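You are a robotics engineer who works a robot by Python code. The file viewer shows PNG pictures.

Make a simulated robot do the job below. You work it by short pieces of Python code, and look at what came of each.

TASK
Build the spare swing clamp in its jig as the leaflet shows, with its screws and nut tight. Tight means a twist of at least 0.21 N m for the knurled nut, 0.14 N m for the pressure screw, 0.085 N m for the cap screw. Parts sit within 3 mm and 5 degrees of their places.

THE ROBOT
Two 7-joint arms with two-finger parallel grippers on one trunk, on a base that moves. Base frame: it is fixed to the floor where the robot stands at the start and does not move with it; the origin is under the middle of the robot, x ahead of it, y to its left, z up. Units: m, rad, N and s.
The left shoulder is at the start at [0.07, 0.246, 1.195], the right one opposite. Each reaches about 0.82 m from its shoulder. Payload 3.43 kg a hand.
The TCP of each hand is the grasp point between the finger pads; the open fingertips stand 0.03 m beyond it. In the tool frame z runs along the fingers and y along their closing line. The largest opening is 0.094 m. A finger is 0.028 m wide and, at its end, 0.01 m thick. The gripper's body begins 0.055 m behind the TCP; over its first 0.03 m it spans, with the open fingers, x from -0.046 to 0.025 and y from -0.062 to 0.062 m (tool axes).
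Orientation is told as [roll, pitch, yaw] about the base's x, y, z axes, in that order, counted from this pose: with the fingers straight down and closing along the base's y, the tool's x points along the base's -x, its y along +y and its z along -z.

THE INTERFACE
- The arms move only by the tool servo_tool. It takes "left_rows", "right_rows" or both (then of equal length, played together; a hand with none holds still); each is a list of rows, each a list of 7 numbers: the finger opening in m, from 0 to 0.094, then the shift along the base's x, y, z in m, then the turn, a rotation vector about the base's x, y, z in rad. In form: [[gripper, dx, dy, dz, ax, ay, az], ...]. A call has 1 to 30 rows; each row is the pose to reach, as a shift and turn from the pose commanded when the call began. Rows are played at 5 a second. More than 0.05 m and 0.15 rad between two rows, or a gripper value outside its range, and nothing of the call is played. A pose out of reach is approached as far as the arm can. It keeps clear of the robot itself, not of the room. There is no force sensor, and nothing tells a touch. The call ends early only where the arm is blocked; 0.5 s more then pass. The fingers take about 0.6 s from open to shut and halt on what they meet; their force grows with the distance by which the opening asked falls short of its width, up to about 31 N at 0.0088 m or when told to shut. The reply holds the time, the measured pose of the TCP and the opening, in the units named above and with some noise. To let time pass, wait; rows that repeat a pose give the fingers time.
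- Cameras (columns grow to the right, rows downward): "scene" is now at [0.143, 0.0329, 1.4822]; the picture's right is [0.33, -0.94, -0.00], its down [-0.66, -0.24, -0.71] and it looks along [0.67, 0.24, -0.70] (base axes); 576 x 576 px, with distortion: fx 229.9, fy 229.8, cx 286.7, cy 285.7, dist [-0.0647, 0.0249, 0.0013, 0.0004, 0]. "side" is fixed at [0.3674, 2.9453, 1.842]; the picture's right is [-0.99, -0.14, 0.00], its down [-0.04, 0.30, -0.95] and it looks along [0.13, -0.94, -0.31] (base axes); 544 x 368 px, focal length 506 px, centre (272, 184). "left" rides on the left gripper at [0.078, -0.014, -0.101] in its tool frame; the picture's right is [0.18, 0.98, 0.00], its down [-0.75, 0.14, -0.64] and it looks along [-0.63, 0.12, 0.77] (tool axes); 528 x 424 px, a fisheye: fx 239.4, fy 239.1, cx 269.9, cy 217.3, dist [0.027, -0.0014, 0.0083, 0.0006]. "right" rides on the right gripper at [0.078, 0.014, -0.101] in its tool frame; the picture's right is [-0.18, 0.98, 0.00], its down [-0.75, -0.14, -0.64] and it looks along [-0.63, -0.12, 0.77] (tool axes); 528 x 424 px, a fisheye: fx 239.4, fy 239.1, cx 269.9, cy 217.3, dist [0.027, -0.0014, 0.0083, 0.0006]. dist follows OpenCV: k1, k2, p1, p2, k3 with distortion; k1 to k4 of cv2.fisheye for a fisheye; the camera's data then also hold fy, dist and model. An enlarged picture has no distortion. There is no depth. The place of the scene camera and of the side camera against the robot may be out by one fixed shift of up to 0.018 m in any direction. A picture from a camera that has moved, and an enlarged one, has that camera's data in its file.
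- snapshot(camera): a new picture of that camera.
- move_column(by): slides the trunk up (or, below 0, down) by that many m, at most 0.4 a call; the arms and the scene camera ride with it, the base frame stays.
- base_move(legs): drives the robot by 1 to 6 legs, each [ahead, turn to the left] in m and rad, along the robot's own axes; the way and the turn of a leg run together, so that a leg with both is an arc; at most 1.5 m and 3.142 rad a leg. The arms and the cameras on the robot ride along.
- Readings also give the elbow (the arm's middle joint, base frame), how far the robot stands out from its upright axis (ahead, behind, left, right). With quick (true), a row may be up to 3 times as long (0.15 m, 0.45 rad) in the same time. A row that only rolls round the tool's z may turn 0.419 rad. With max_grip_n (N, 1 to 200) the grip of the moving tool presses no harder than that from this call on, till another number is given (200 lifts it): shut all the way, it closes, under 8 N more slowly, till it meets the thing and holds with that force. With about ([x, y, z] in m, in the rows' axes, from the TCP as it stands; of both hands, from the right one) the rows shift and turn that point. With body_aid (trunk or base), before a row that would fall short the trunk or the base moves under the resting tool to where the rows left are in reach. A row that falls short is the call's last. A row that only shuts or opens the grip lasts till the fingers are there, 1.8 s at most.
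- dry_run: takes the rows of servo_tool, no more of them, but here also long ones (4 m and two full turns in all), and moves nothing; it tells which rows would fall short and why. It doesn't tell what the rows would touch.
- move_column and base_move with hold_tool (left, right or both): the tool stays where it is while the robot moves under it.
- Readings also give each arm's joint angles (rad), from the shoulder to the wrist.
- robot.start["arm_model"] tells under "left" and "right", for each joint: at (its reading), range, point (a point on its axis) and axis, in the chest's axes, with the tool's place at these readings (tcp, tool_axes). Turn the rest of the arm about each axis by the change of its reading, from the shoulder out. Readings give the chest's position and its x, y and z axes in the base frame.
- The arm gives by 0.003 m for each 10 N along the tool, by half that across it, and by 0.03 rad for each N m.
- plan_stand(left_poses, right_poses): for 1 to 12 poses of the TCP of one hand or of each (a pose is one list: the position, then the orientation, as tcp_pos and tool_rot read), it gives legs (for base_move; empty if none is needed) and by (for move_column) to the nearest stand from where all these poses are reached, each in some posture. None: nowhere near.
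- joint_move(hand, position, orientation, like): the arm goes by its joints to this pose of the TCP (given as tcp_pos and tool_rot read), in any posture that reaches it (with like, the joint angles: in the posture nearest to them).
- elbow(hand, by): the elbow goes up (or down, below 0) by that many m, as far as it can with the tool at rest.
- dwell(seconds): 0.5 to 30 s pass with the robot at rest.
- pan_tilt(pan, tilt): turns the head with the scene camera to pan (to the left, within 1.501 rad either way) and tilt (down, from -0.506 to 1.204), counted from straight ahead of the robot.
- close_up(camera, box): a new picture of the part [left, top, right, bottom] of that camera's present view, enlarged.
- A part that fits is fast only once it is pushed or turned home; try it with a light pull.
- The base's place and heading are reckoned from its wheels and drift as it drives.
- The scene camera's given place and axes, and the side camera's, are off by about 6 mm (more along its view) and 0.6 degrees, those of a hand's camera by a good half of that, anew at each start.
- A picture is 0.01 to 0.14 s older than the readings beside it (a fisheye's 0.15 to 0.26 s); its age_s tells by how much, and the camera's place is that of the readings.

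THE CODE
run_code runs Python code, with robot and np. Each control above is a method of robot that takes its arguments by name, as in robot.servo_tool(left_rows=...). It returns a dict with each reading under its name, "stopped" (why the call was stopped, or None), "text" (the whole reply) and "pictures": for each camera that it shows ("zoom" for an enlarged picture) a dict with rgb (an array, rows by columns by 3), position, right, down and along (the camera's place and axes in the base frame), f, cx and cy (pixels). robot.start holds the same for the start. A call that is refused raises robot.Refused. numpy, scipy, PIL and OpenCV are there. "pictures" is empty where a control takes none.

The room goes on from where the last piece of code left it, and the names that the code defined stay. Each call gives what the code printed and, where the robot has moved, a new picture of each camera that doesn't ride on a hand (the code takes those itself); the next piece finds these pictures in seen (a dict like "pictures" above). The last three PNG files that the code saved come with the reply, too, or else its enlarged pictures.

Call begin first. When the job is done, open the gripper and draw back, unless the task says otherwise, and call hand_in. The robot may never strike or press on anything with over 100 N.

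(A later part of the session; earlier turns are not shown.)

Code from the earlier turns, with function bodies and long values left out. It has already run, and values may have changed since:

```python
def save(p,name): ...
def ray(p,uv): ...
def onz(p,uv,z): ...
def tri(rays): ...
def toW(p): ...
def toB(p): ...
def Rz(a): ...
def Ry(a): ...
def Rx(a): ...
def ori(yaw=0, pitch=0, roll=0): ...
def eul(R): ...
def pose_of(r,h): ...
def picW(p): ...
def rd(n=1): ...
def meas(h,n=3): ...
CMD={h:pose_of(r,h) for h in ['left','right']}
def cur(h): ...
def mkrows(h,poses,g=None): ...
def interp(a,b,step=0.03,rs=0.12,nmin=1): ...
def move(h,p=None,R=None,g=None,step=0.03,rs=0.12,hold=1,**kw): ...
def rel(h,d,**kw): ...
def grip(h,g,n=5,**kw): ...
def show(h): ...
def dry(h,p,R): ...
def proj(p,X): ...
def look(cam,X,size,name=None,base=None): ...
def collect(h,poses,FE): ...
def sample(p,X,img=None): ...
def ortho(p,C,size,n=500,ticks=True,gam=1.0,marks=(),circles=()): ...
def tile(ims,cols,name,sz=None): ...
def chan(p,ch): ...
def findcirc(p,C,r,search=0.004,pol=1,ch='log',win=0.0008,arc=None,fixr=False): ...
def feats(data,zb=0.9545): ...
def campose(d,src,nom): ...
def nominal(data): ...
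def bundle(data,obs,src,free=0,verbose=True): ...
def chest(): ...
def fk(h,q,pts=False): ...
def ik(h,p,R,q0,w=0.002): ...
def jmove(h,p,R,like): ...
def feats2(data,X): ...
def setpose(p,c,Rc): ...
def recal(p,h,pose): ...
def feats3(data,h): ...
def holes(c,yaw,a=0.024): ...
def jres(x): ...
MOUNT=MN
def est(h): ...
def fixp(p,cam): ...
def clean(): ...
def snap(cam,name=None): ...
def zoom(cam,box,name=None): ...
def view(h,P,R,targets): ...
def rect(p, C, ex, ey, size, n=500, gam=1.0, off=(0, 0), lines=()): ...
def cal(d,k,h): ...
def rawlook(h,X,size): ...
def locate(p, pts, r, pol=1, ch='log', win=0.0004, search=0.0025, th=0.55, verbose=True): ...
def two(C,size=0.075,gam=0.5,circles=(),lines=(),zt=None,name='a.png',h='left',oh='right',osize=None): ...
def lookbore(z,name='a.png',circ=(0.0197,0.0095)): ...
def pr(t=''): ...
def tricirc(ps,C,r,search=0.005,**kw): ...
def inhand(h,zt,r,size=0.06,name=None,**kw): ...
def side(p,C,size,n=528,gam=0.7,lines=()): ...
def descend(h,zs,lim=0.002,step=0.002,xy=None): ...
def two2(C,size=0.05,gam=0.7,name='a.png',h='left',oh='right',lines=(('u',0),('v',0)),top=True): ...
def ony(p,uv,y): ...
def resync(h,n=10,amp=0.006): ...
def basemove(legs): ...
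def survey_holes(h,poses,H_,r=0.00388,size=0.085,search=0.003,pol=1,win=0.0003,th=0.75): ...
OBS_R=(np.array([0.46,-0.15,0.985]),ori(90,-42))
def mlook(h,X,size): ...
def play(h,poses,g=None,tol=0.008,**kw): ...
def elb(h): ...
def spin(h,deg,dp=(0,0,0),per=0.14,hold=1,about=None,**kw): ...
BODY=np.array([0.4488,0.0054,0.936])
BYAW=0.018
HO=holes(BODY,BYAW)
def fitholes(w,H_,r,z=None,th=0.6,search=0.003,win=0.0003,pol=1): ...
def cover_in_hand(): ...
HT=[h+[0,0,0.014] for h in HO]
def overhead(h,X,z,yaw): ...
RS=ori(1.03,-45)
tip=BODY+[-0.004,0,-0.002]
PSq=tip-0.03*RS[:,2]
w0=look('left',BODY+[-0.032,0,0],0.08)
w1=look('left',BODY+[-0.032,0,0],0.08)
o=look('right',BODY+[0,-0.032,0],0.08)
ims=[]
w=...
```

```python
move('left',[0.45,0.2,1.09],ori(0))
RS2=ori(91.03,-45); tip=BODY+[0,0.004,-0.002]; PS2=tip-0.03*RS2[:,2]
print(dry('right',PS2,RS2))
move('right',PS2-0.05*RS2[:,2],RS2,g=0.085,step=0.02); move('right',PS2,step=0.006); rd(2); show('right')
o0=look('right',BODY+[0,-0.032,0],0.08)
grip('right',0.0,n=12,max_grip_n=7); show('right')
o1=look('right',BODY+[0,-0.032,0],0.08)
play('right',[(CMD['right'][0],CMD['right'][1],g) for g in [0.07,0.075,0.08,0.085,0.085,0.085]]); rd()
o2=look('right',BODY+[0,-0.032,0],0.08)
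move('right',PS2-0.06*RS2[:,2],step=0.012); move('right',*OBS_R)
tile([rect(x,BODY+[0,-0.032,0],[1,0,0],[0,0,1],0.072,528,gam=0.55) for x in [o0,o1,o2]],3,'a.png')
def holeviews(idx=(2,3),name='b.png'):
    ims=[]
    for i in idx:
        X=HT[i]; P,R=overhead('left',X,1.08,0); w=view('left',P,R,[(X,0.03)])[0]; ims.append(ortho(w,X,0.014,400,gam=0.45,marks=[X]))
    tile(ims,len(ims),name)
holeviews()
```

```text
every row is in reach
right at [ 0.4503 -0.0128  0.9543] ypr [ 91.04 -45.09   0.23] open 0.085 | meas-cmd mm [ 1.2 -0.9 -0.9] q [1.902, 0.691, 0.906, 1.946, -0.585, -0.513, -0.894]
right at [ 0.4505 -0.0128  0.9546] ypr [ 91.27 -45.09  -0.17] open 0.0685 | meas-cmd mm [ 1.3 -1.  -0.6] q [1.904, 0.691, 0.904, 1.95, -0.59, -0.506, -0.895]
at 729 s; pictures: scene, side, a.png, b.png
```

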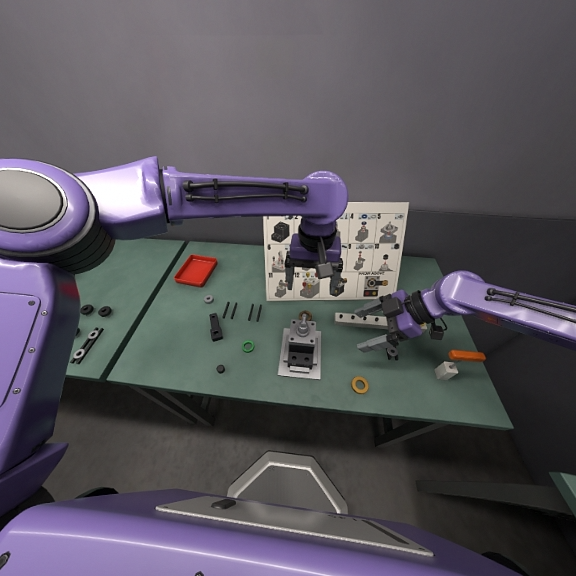

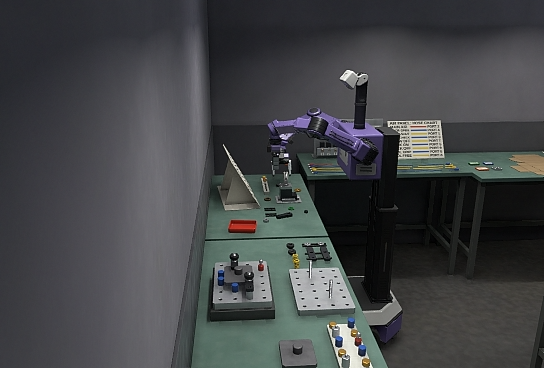

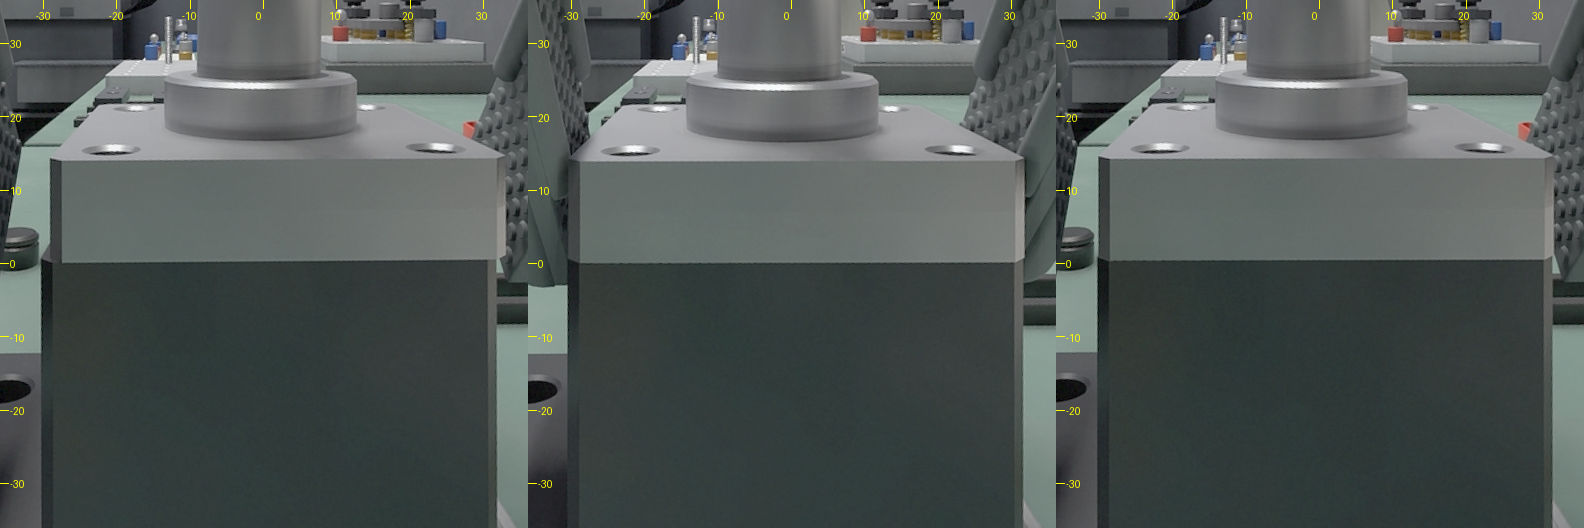

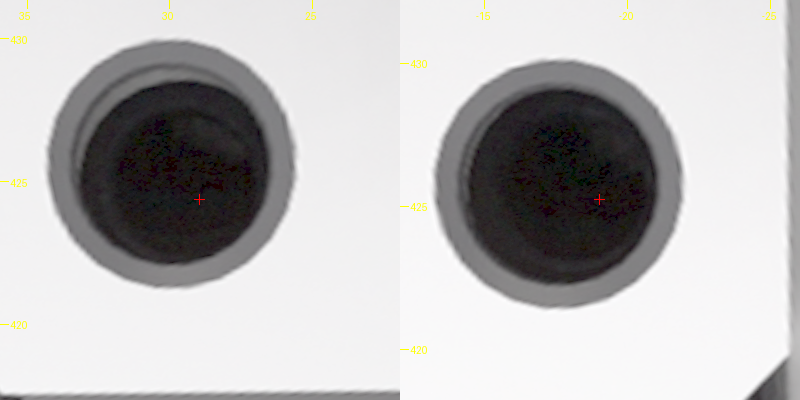

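```python
move('left',[0.44,0.22,1.09],ori(0))
move('right',[0.46,-0.16,1.08],ori(60,-10),g=0.05)
S0=[np.array([0.553,y,0.895]) for y in [-0.105,-0.137,-0.169,-0.201]]
A=view('right',[0.585,-0.155,1.0],ori(0,10),[(np.mean(S0[:2],0),0.07),(np.mean(S0[2:],0),0.07)])
B=view('right',[0.52,-0.155,0.97],ori(0,-10),[(np.mean(S0[:2],0),0.07),(np.mean(S0[2:],0),0.07)])
tile([ortho(x,np.mean(S0[k*2:k*2+2],0),0.07,500,gam=0.55) for V in (A,B) for k,x in enumerate(V)],2,'a.png')
tile([side(x,np.mean(S0[k*2:k*2+2],0),0.07,500,gam=0.6) for k,x in enumerate(B)],2,'b.png')
```

```text
at 739 s; pictures: scene, side, a.png, b.png
```

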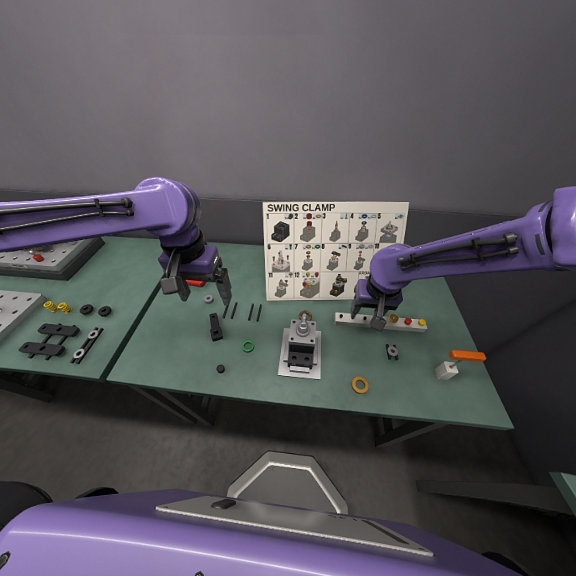

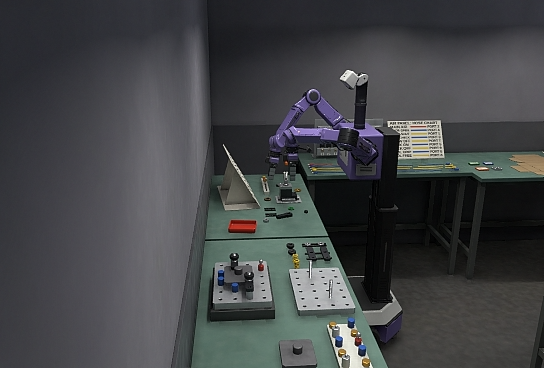

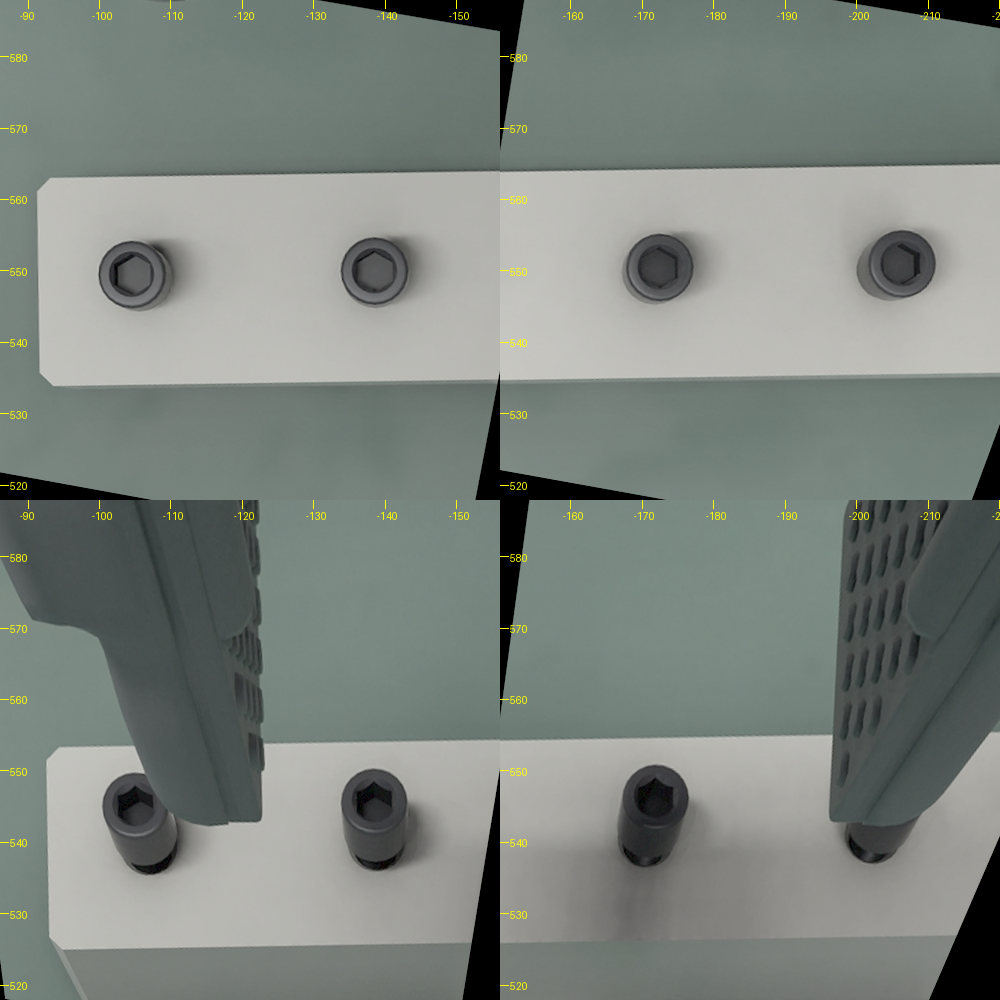

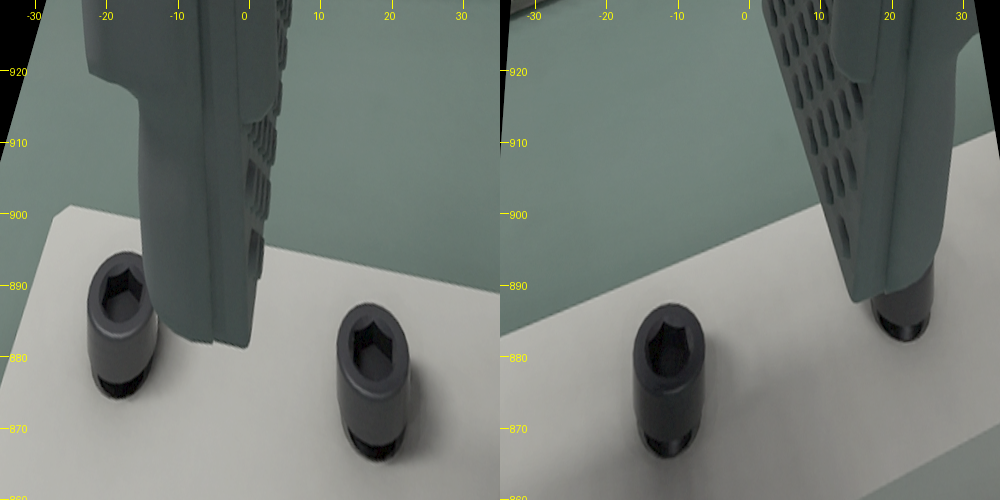

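```python
SC=[]
for k,(x,y) in enumerate([(0.5502,-0.104),(0.5507,-0.138),(0.5513,-0.1728),(0.5518,-0.2078)]):
    f=findcirc(A[k//2],[x,y,0.888],0.0048,0.002,1,win=0.0004,arc=(0,100)); print(f['C'],f['r'],f['inl']); SC.append(f['C'])
OBS_L=(np.array([0.433,0.17,0.985]),ori(-90,-42))
print(dry('left',*OBS_L)); move('left',[0.433,0.2,1.07],OBS_L[1],g=0.094); move('left',*OBS_L); show('left'); print(elb('left'))
def pick_screw(k,name='a.png'):
    X=SC[k]
    move('right',[X[0],X[1],0.97],ori(0),g=0.024,step=0.025); move('right',[X[0],X[1],0.93],step=0.01); rd()
    w=look('right',X,0.04); f=findcirc(w,X,0.0048,0.003,1,win=0.0004,arc=(10,90)); print('seen',((f['C']-X)*1e3).round(2),round(f['r']*1e3,2),f['inl'])
    assert np.linalg.norm(f['C']-X)<0.002
    P=np.array([(X[0]+f['C'][0])/2,f['C'][1],0.9122])
    move('right',P+[0,0,0.005],step=0.006); move('right',P,step=0.002); rd()
    grip('right',0.0,n=8,max_grip_n=20); show('right')
    w2=look('right',X,0.04)
    rel('right',[0,0,0.03],step=0.004); rd()
    w3=look('right',X+[0,0,0.022],0.05); tile([w,w2,w3],3,name)
pick_screw(0)
```

```text
[ 0.5503 -0.1032  0.888 ] 0.004862423780231446 0.9428571428571428
[ 0.5508 -0.1383  0.888 ] 0.004855178893623911 1.0
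[ 0.5513 -0.1733  0.888 ] 0.004867570940748843 1.0
[ 0.5518 -0.2083  0.888 ] 0.004868053756691124 1.0
every row is in reach
left at [0.4348 0.1696 0.9839] ypr [-90.01 -42.17  -0.11] open 0.0941 | meas-cmd mm [ 1.8 -0.4 -1.1] q [1.775, 1.213, 1.159, 2.054, -0.689, -1.023, -0.789]
[0.1884 0.5115 1.2021]
seen [1.04 0.2  0.  ] 4.76 1.0
right at [ 0.5508 -0.1034  0.9119] ypr [-0.    0.06 -0.06] open 0.0086 | meas-cmd mm [ 0.1 -0.4 -0.3] q [2.138, 0.04, 0.415, 1.477, -0.295, -0.913, 0.857]
at 755 s; pictures: scene, side, a.png
```

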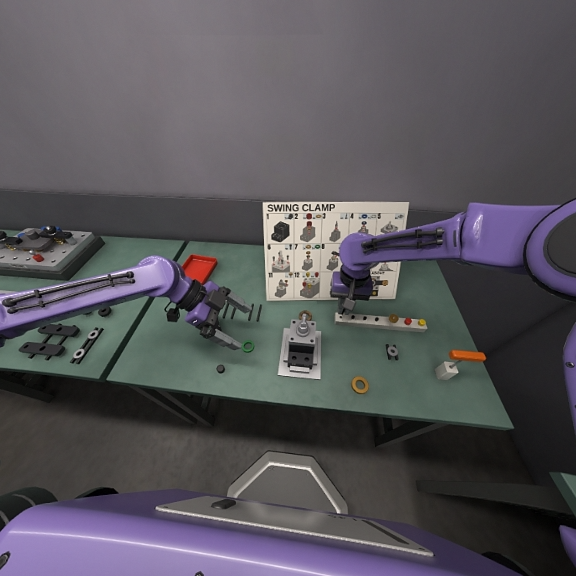

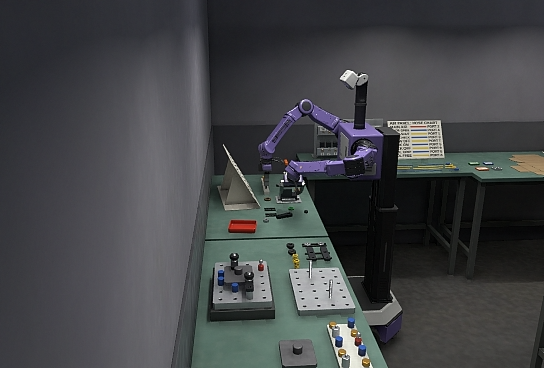

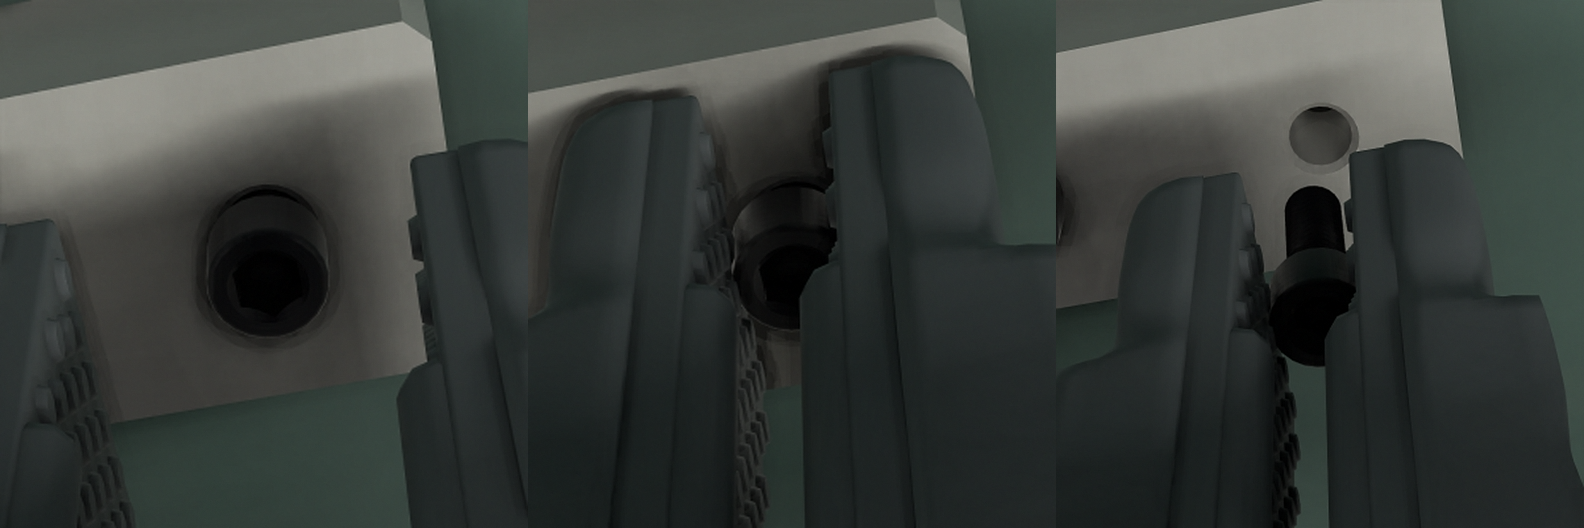

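```python
def screw_pose(name='a.png',zt=0.048):
    ims=[]
    move('right',[0.5,-0.09,1.03],step=0.025)
    for yaw in [0,90]:
        move('right',[0.41,-0.075,1.03],ori(yaw),step=0.025); rd(); p,R=est('right')
        o=look('left',p+[0,0,-0.035],0.06)
        ims.append(rect(o,p+[0,0,-0.038],[1,0,0],[0,0,1],0.04,600,gam=0.55,off=(0,-0.038),lines=[('u',0),('v',-0.03)]))
    tile(ims,2,name)
screw_pose()
```

```text
at 763 s; pictures: scene, side, a.png
```

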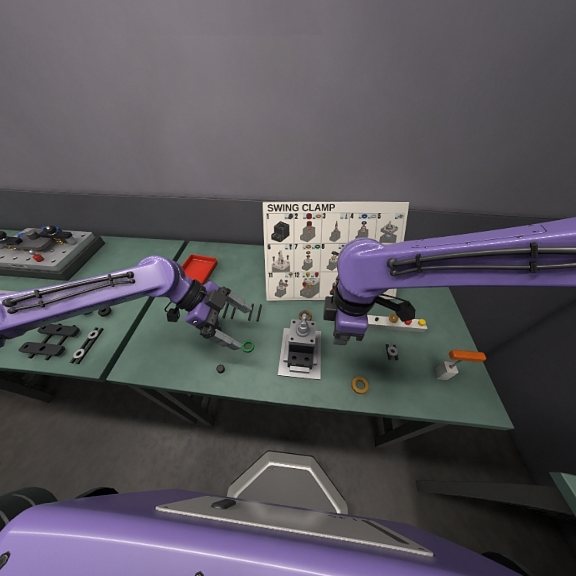

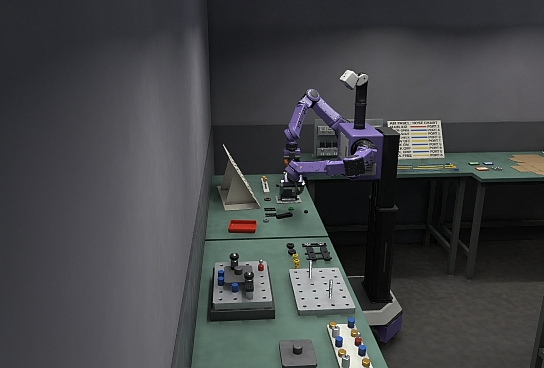

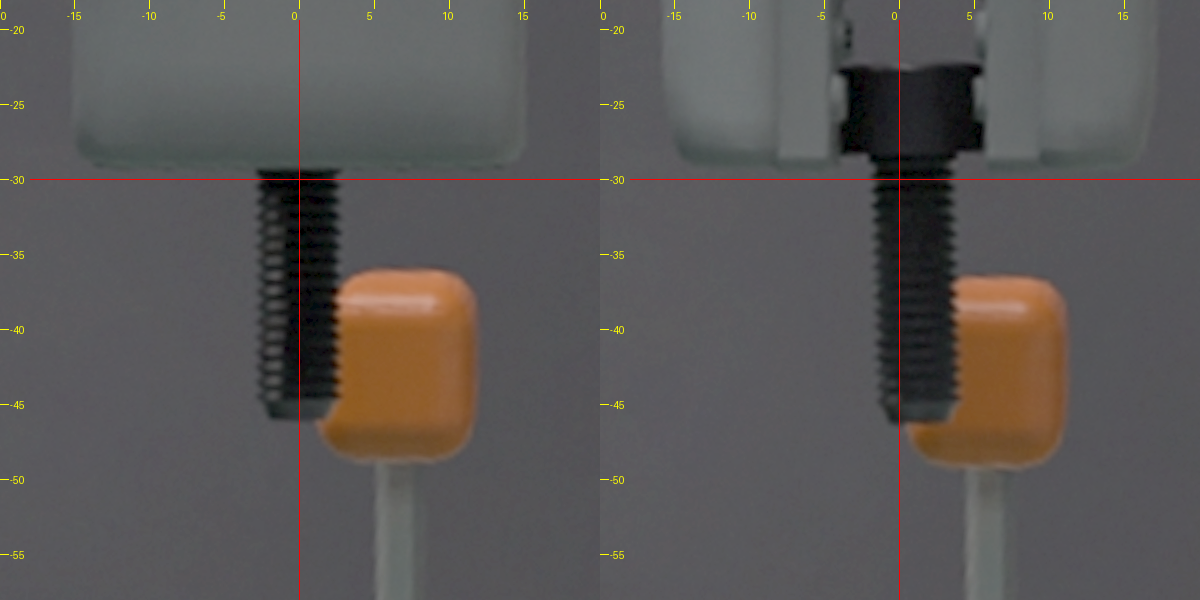

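```python
move('right',[0.44,-0.05,1.08],ori(45))
o,ims=survey_holes('right',[([0.49,0.0,1.08],ori(0)),([0.48,0.02,1.08],ori(45)),([0.45,0.025,1.08],ori(90))],HT,r=0.00432,th=0.7)
print(o.mean(0)); CT=np.array([o[:,0].mean(),o[:,1].mean(),0.950]); CYAW=BYAW+o[:,2].mean(); HT=holes(CT,CYAW); print(CT,CYAW)
def hover_screw(i,yaw,dz=0.003,off=(0,0),name='a.png'):
    X=HT[i]; P=np.array([X[0]+off[0],X[1]+off[1],0.950+0.0473+dz])
    if CMD['right'][0][2]>1.02:
        move('right',[P[0],P[1],1.085],ori(yaw),step=0.025); move('right',P+[0,0,0.01],step=0.015)
    move('right',P,step=0.004); rd()
    return two2(X+[0,0,0.003],size=0.03,gam=0.6,h='right',oh='left',name=name,lines=(('u',0),('v',-0.003)))
w,o=hover_screw(3,46)
```

```text
3 centre 449.09 4.97 dyaw -0.61 scale 0.9954 cam [-0.034  0.006  0.228]
4 centre 449.40 5.37 dyaw -0.65 scale 0.9982 cam [-0.03  -0.03   0.228]
3 centre 449.06 5.91 dyaw -0.62 scale 0.9968 cam [-0.011 -0.056  0.228]
[ 0.4492  0.0054 -0.0109  0.9968]
[0.4492 0.0054 0.95  ] 0.007069809141638085
at 777 s; pictures: scene, side, a.png
```

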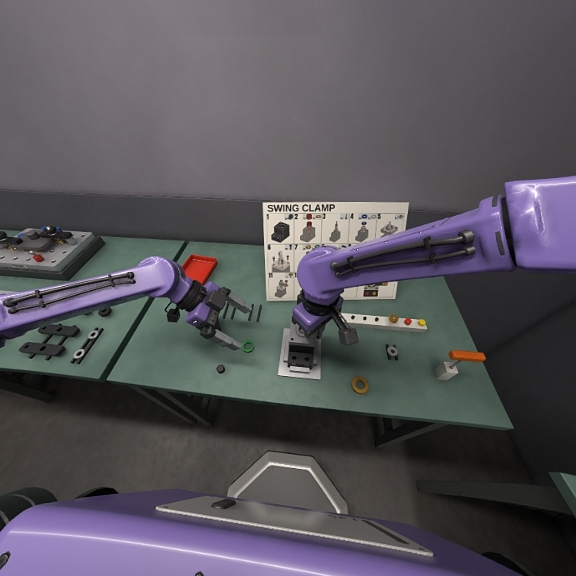

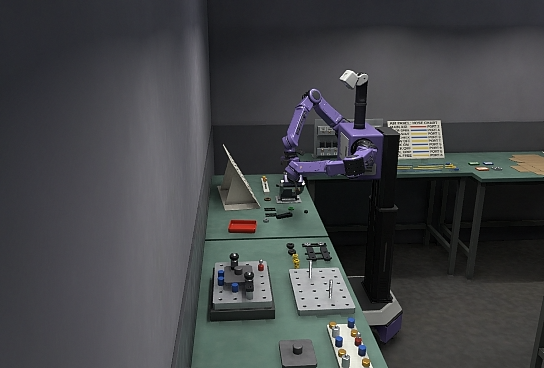

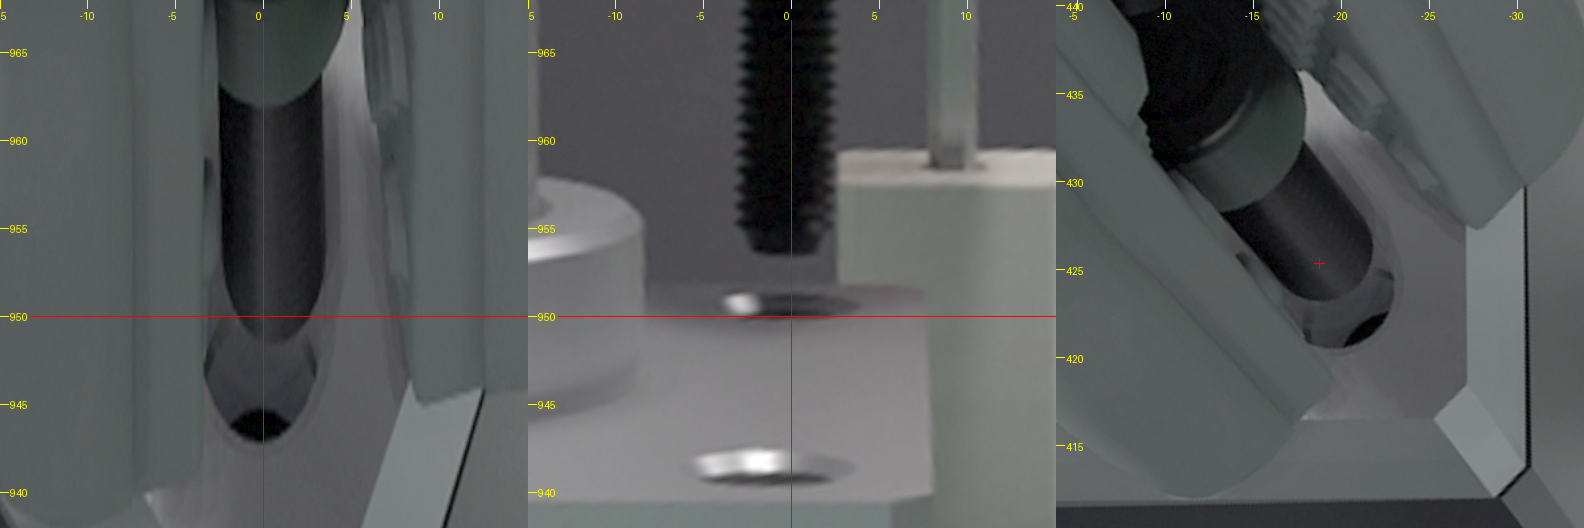

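```python
move('right',CMD['right'][0]+[-0.0003,0.0009,-0.001]); rd()
ok=descend('right',[0.9965,0.993,0.989,0.985,0.983,0.9815],lim=0.0018); print(ok)
w,o=two2(HT[3]+[0,0,0.005],size=0.04,gam=0.6,h='right',oh='left',lines=(('u',0),('v',-0.005)))
```

```text
z 996.5 dev [-0.   0.5  0.9] [46.24 -0.17  0.  ]
z 993.0 dev [-0.3 -0.2 -0.2] [46.24 -0.17  0.  ]
z 989.0 dev [ 0.2 -0.4 -1.4] [46.24 -0.17  0.  ]
z 985.0 dev [-0.9  0.7 -0.3] [46.24 -0.17  0.  ]
z 983.0 dev [-0.3 -1.2 -1.5] [46.24 -0.17  0.  ]
z 981.5 dev [-0.3 -1.3  0. ] [46.24 -0.17  0.  ]
True
at 785 s; pictures: scene, side, a.png
```

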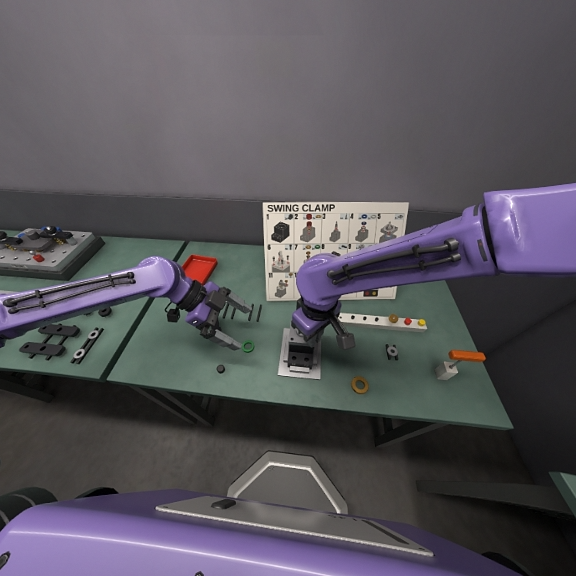

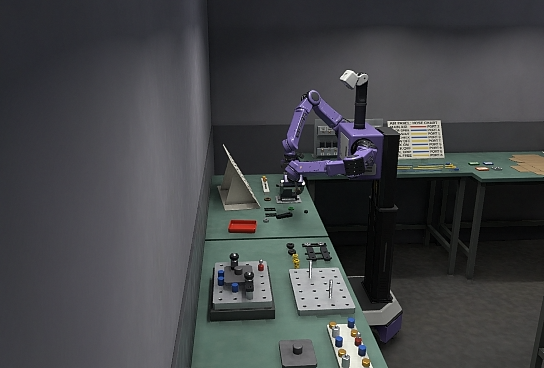

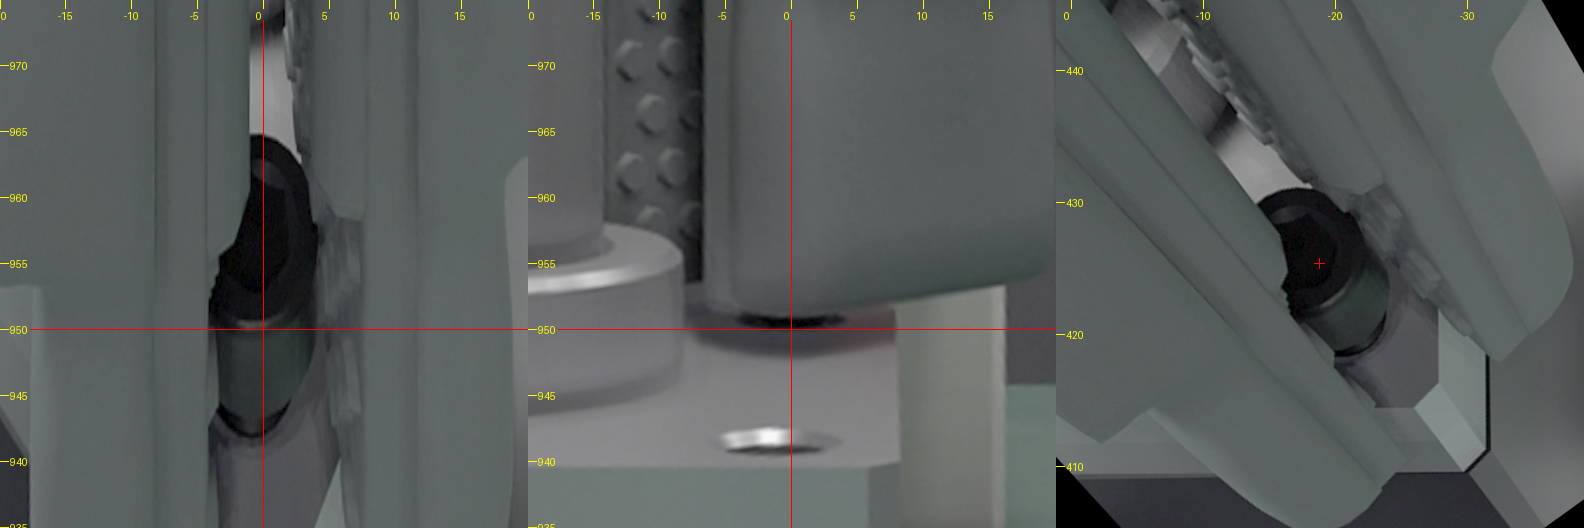

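```python
def release_screw(i,name='a.png'):
    grip('right',0.018,n=4); rel('right',[0,0,0.02],step=0.005); rd()
    o=look('left',HT[i]+[0,0,0.004],0.035); w=look('right',HT[i]+[0,0,0.004],0.035)
    tile([side(o,HT[i]+[0,0,0.005],0.025,lines=[('u',0),('v',0.9505)],gam=0.6),ortho(w,HT[i]+[0,0,0.008],0.025,528,gam=0.45,marks=[HT[i]])],2,name)
    p=CMD['right'][0]; move('right',[p[0],p[1],1.085],step=0.02)
release_screw(3)
```

```text
at 789 s; pictures: scene, side, a.png
```

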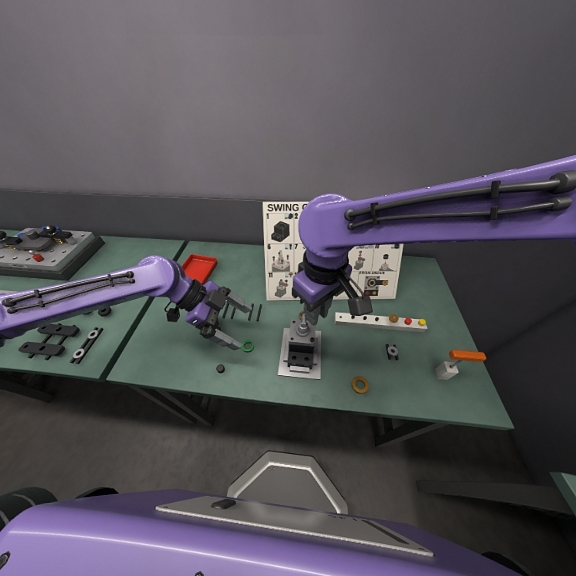

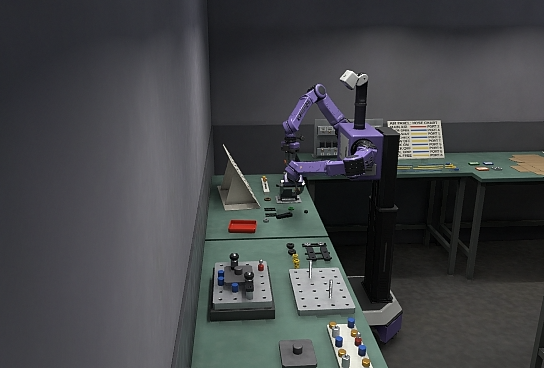

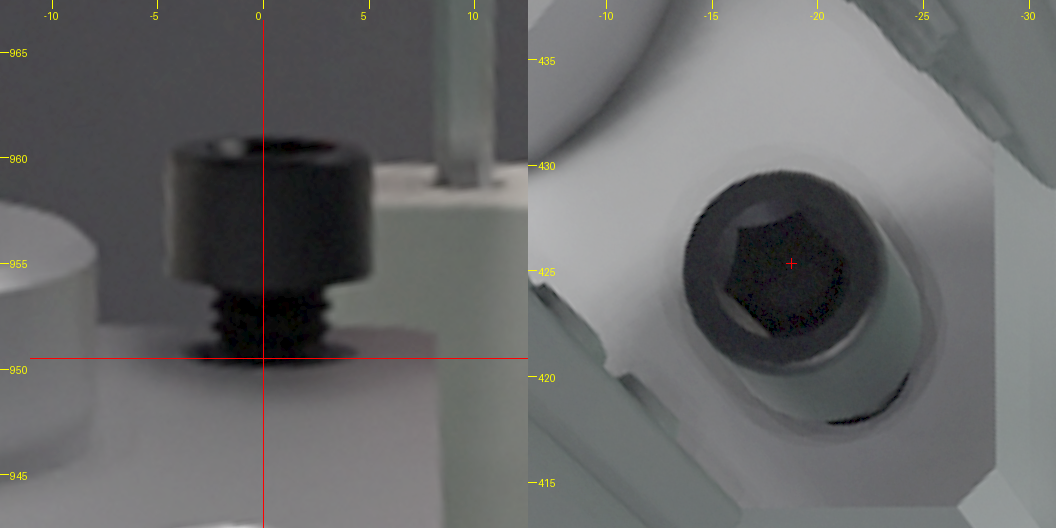

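```python
move('left',OBS_L[0]+[0.005,0.025,0])
move('right',[0.48,-0.1,1.06],ori(0),step=0.025)
pick_screw(1,'b.png')
move('right',[0.52,-0.1,1.05],step=0.025); move('right',[0.48,-0.05,1.085],ori(90))
w,o=hover_screw(1,136)
```

```text
seen [ 0.45 -0.02  0.  ] 4.76 1.0
right at [ 0.5506 -0.1389  0.9131] ypr [-0.    0.23 -0.11] open 0.0086 | meas-cmd mm [-0.4 -0.6  0.9] q [2.155, 0.108, 0.379, 1.513, -0.316, -0.899, 0.799]
at 813 s; pictures: scene, side, b.png, a.png
```

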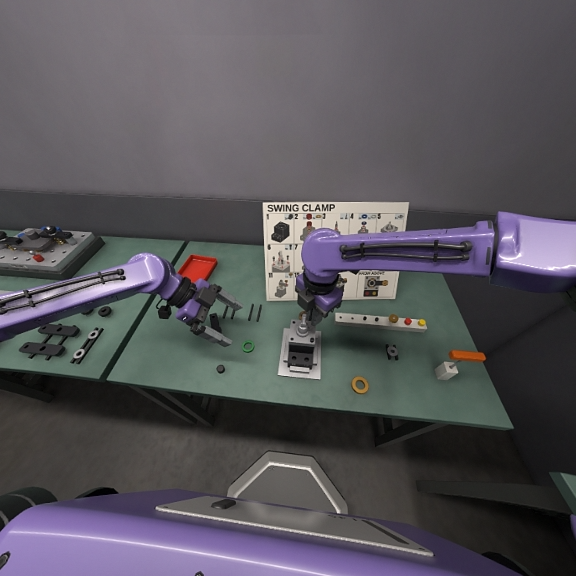

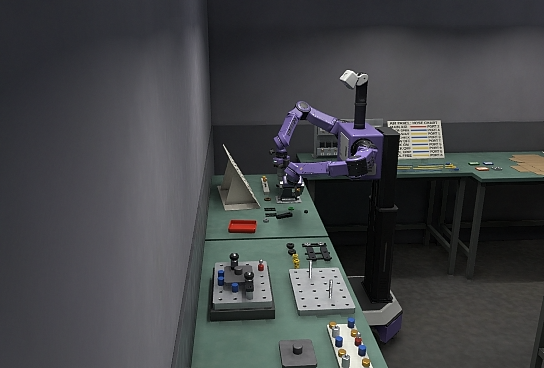

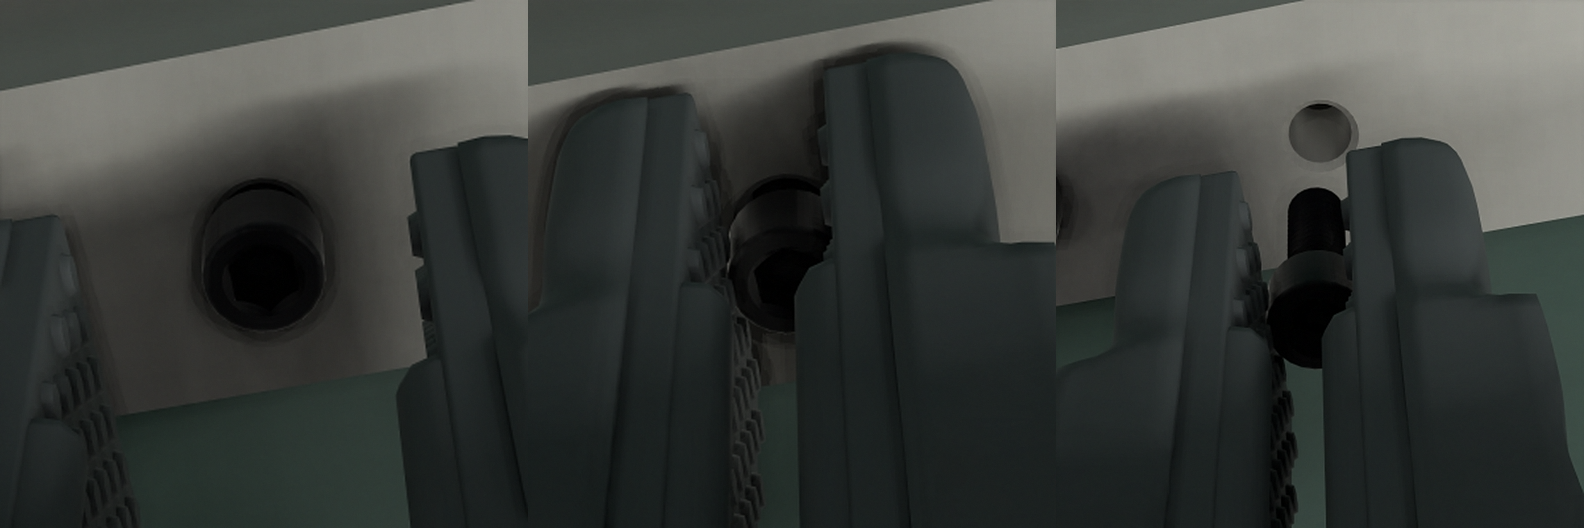

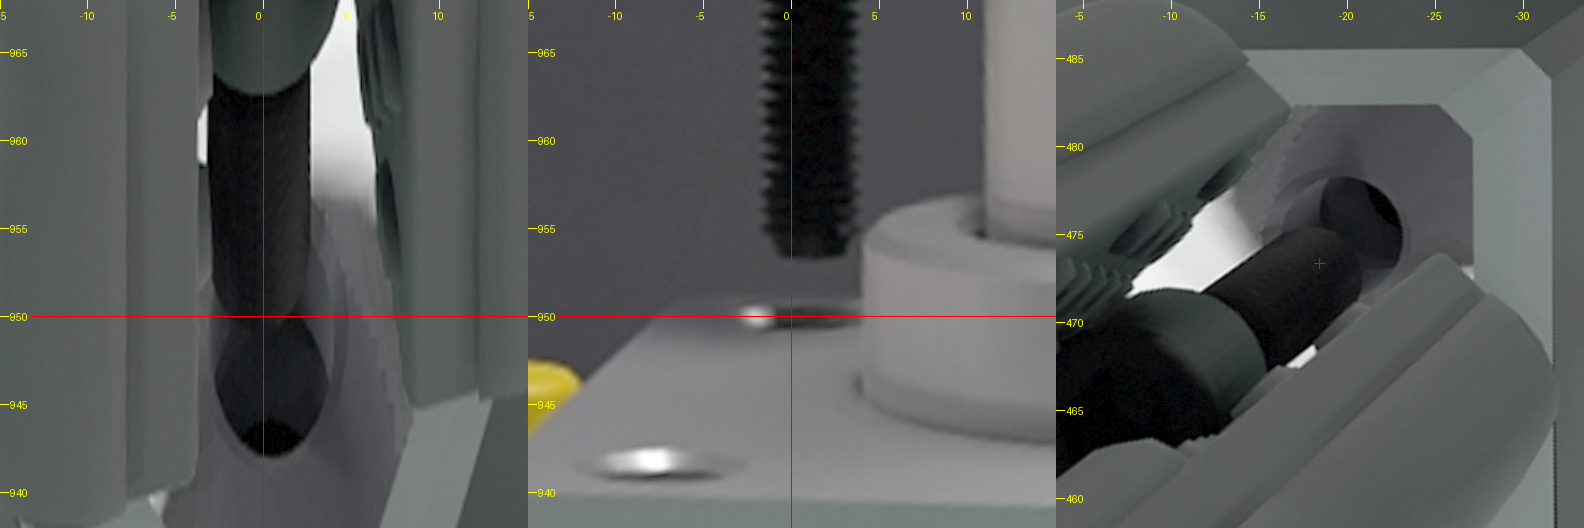

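```python
move('right',CMD['right'][0]+[0.0001,0.0007,-0.001]); rd()
ok=descend('right',[0.9965,0.993,0.989,0.9845],lim=0.0018); print(ok); assert ok
release_screw(1,'c.png')
move('right',[0.48,-0.07,1.085],ori(60)); move('right',[0.5,-0.12,1.06],ori(0),step=0.025)
pick_screw(2,'b.png')
move('right',[0.52,-0.12,1.05],step=0.025); move('right',[0.46,-0.04,1.085],ori(0))
w,o=hover_screw(2,-44)
```

```text
z 996.5 dev [ 0.5  0.8 -0.1] [136.13   0.11   0.23]
z 993.0 dev [ 0.7 -0.3 -0.3] [136.13   0.11   0.23]
z 989.0 dev [-0.   0.1  1. ] [136.13   0.11   0.23]
z 984.5 dev [-0.7 -0.7  0.9] [136.13   0.11   0.23]
True
seen [0.49 0.62 0.  ] 4.74 1.0
right at [ 0.5519 -0.1731  0.912 ] ypr [0.06 0.17 0.06] open 0.0087 | meas-cmd mm [ 0.4 -0.4 -0.2] q [2.169, 0.185, 0.349, 1.541, -0.349, -0.888, 0.749]
at 848 s; pictures: scene, side, c.png, b.png, a.png
```

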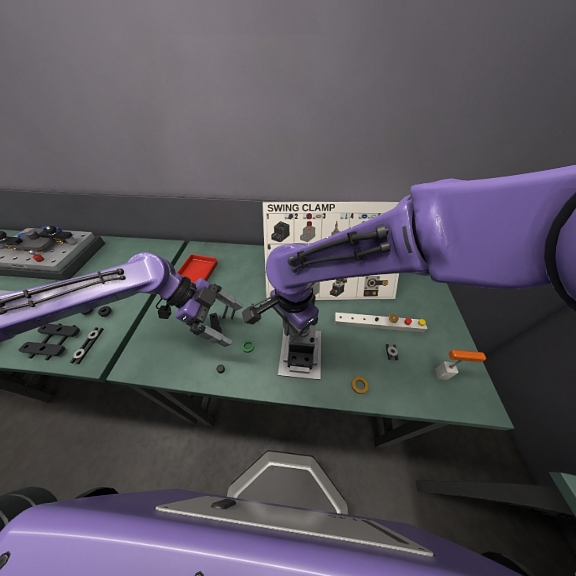

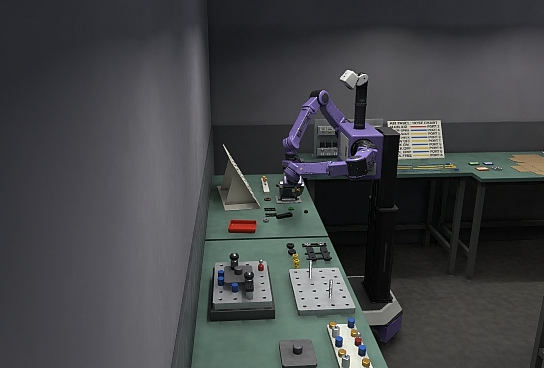

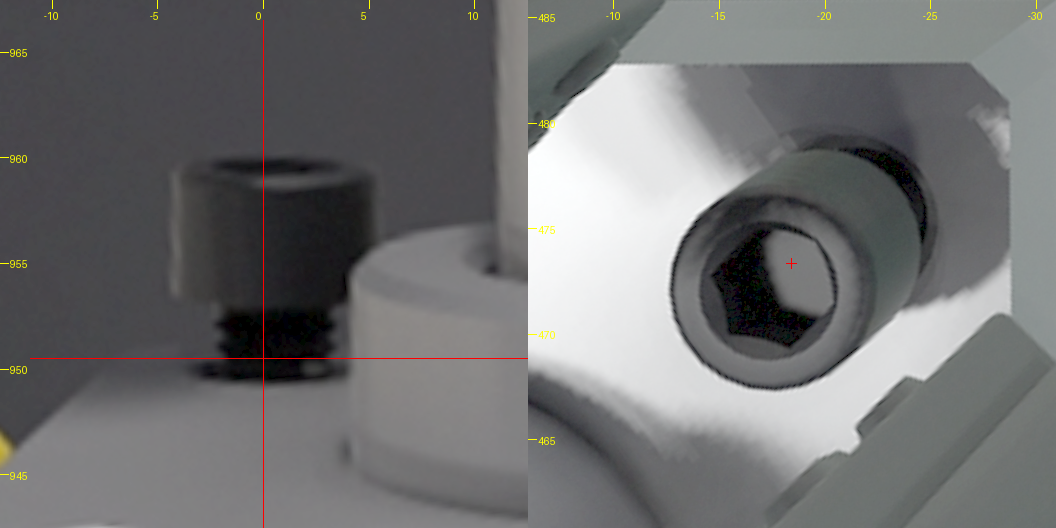

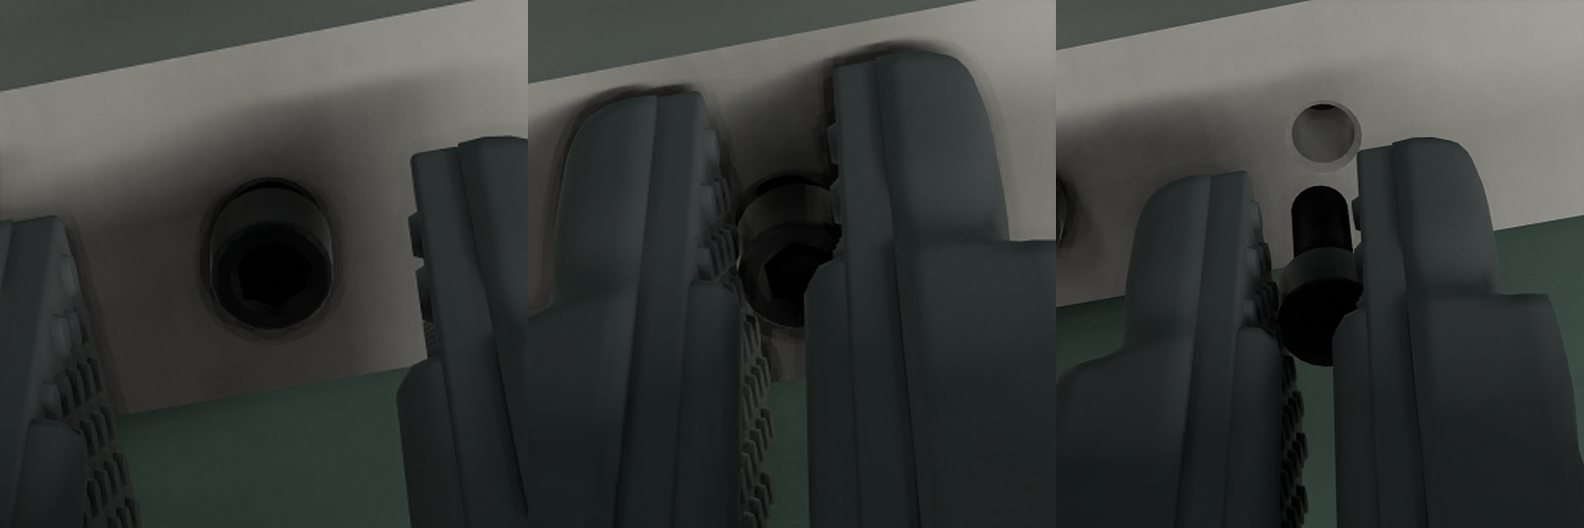

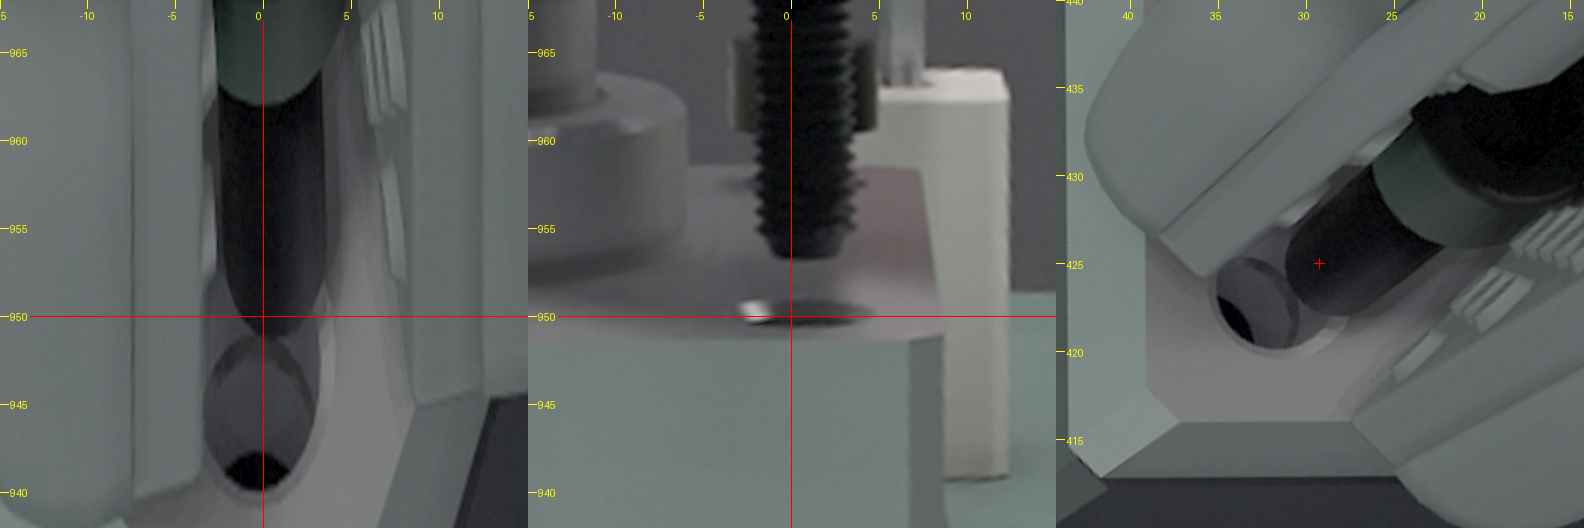

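```python
move('right',CMD['right'][0]+[0.0,0.0011,-0.001]); rd()
ok=descend('right',[0.9965,0.993,0.989,0.9845],lim=0.0018); print(ok); assert ok
release_screw(2,'c.png')
move('right',[0.46,-0.05,1.085],ori(0)); move('right',[0.5,-0.15,1.06],ori(0),step=0.025)
pick_screw(3,'b.png')
move('right',[0.52,-0.15,1.05],step=0.025); move('right',[0.48,-0.04,1.085],ori(30))
w,o=hover_screw(0,40,off=(0,0.0009))
```

```text
z 996.5 dev [ 0.8 -1.3 -0.5] [-44.12   0.    -0.06]
z 993.0 dev [ 1.3 -0.   0. ] [-44.12   0.    -0.06]
z 989.0 dev [ 0.2 -0.7 -0.6] [-44.12   0.    -0.06]
z 984.5 dev [ 1.3  0.9 -0.7] [-44.12   0.    -0.06]
True
seen [0.44 0.03 0.  ] 4.76 1.0
right at [ 0.5516 -0.2085  0.9115] ypr [ 0.11 -0.06  0.11] open 0.0086 | meas-cmd mm [-0.5 -0.2 -0.7] q [2.129, 0.393, 0.459, 1.564, -0.586, -0.981, 0.855]
at 880 s; pictures: scene, side, c.png, b.png, a.png
```

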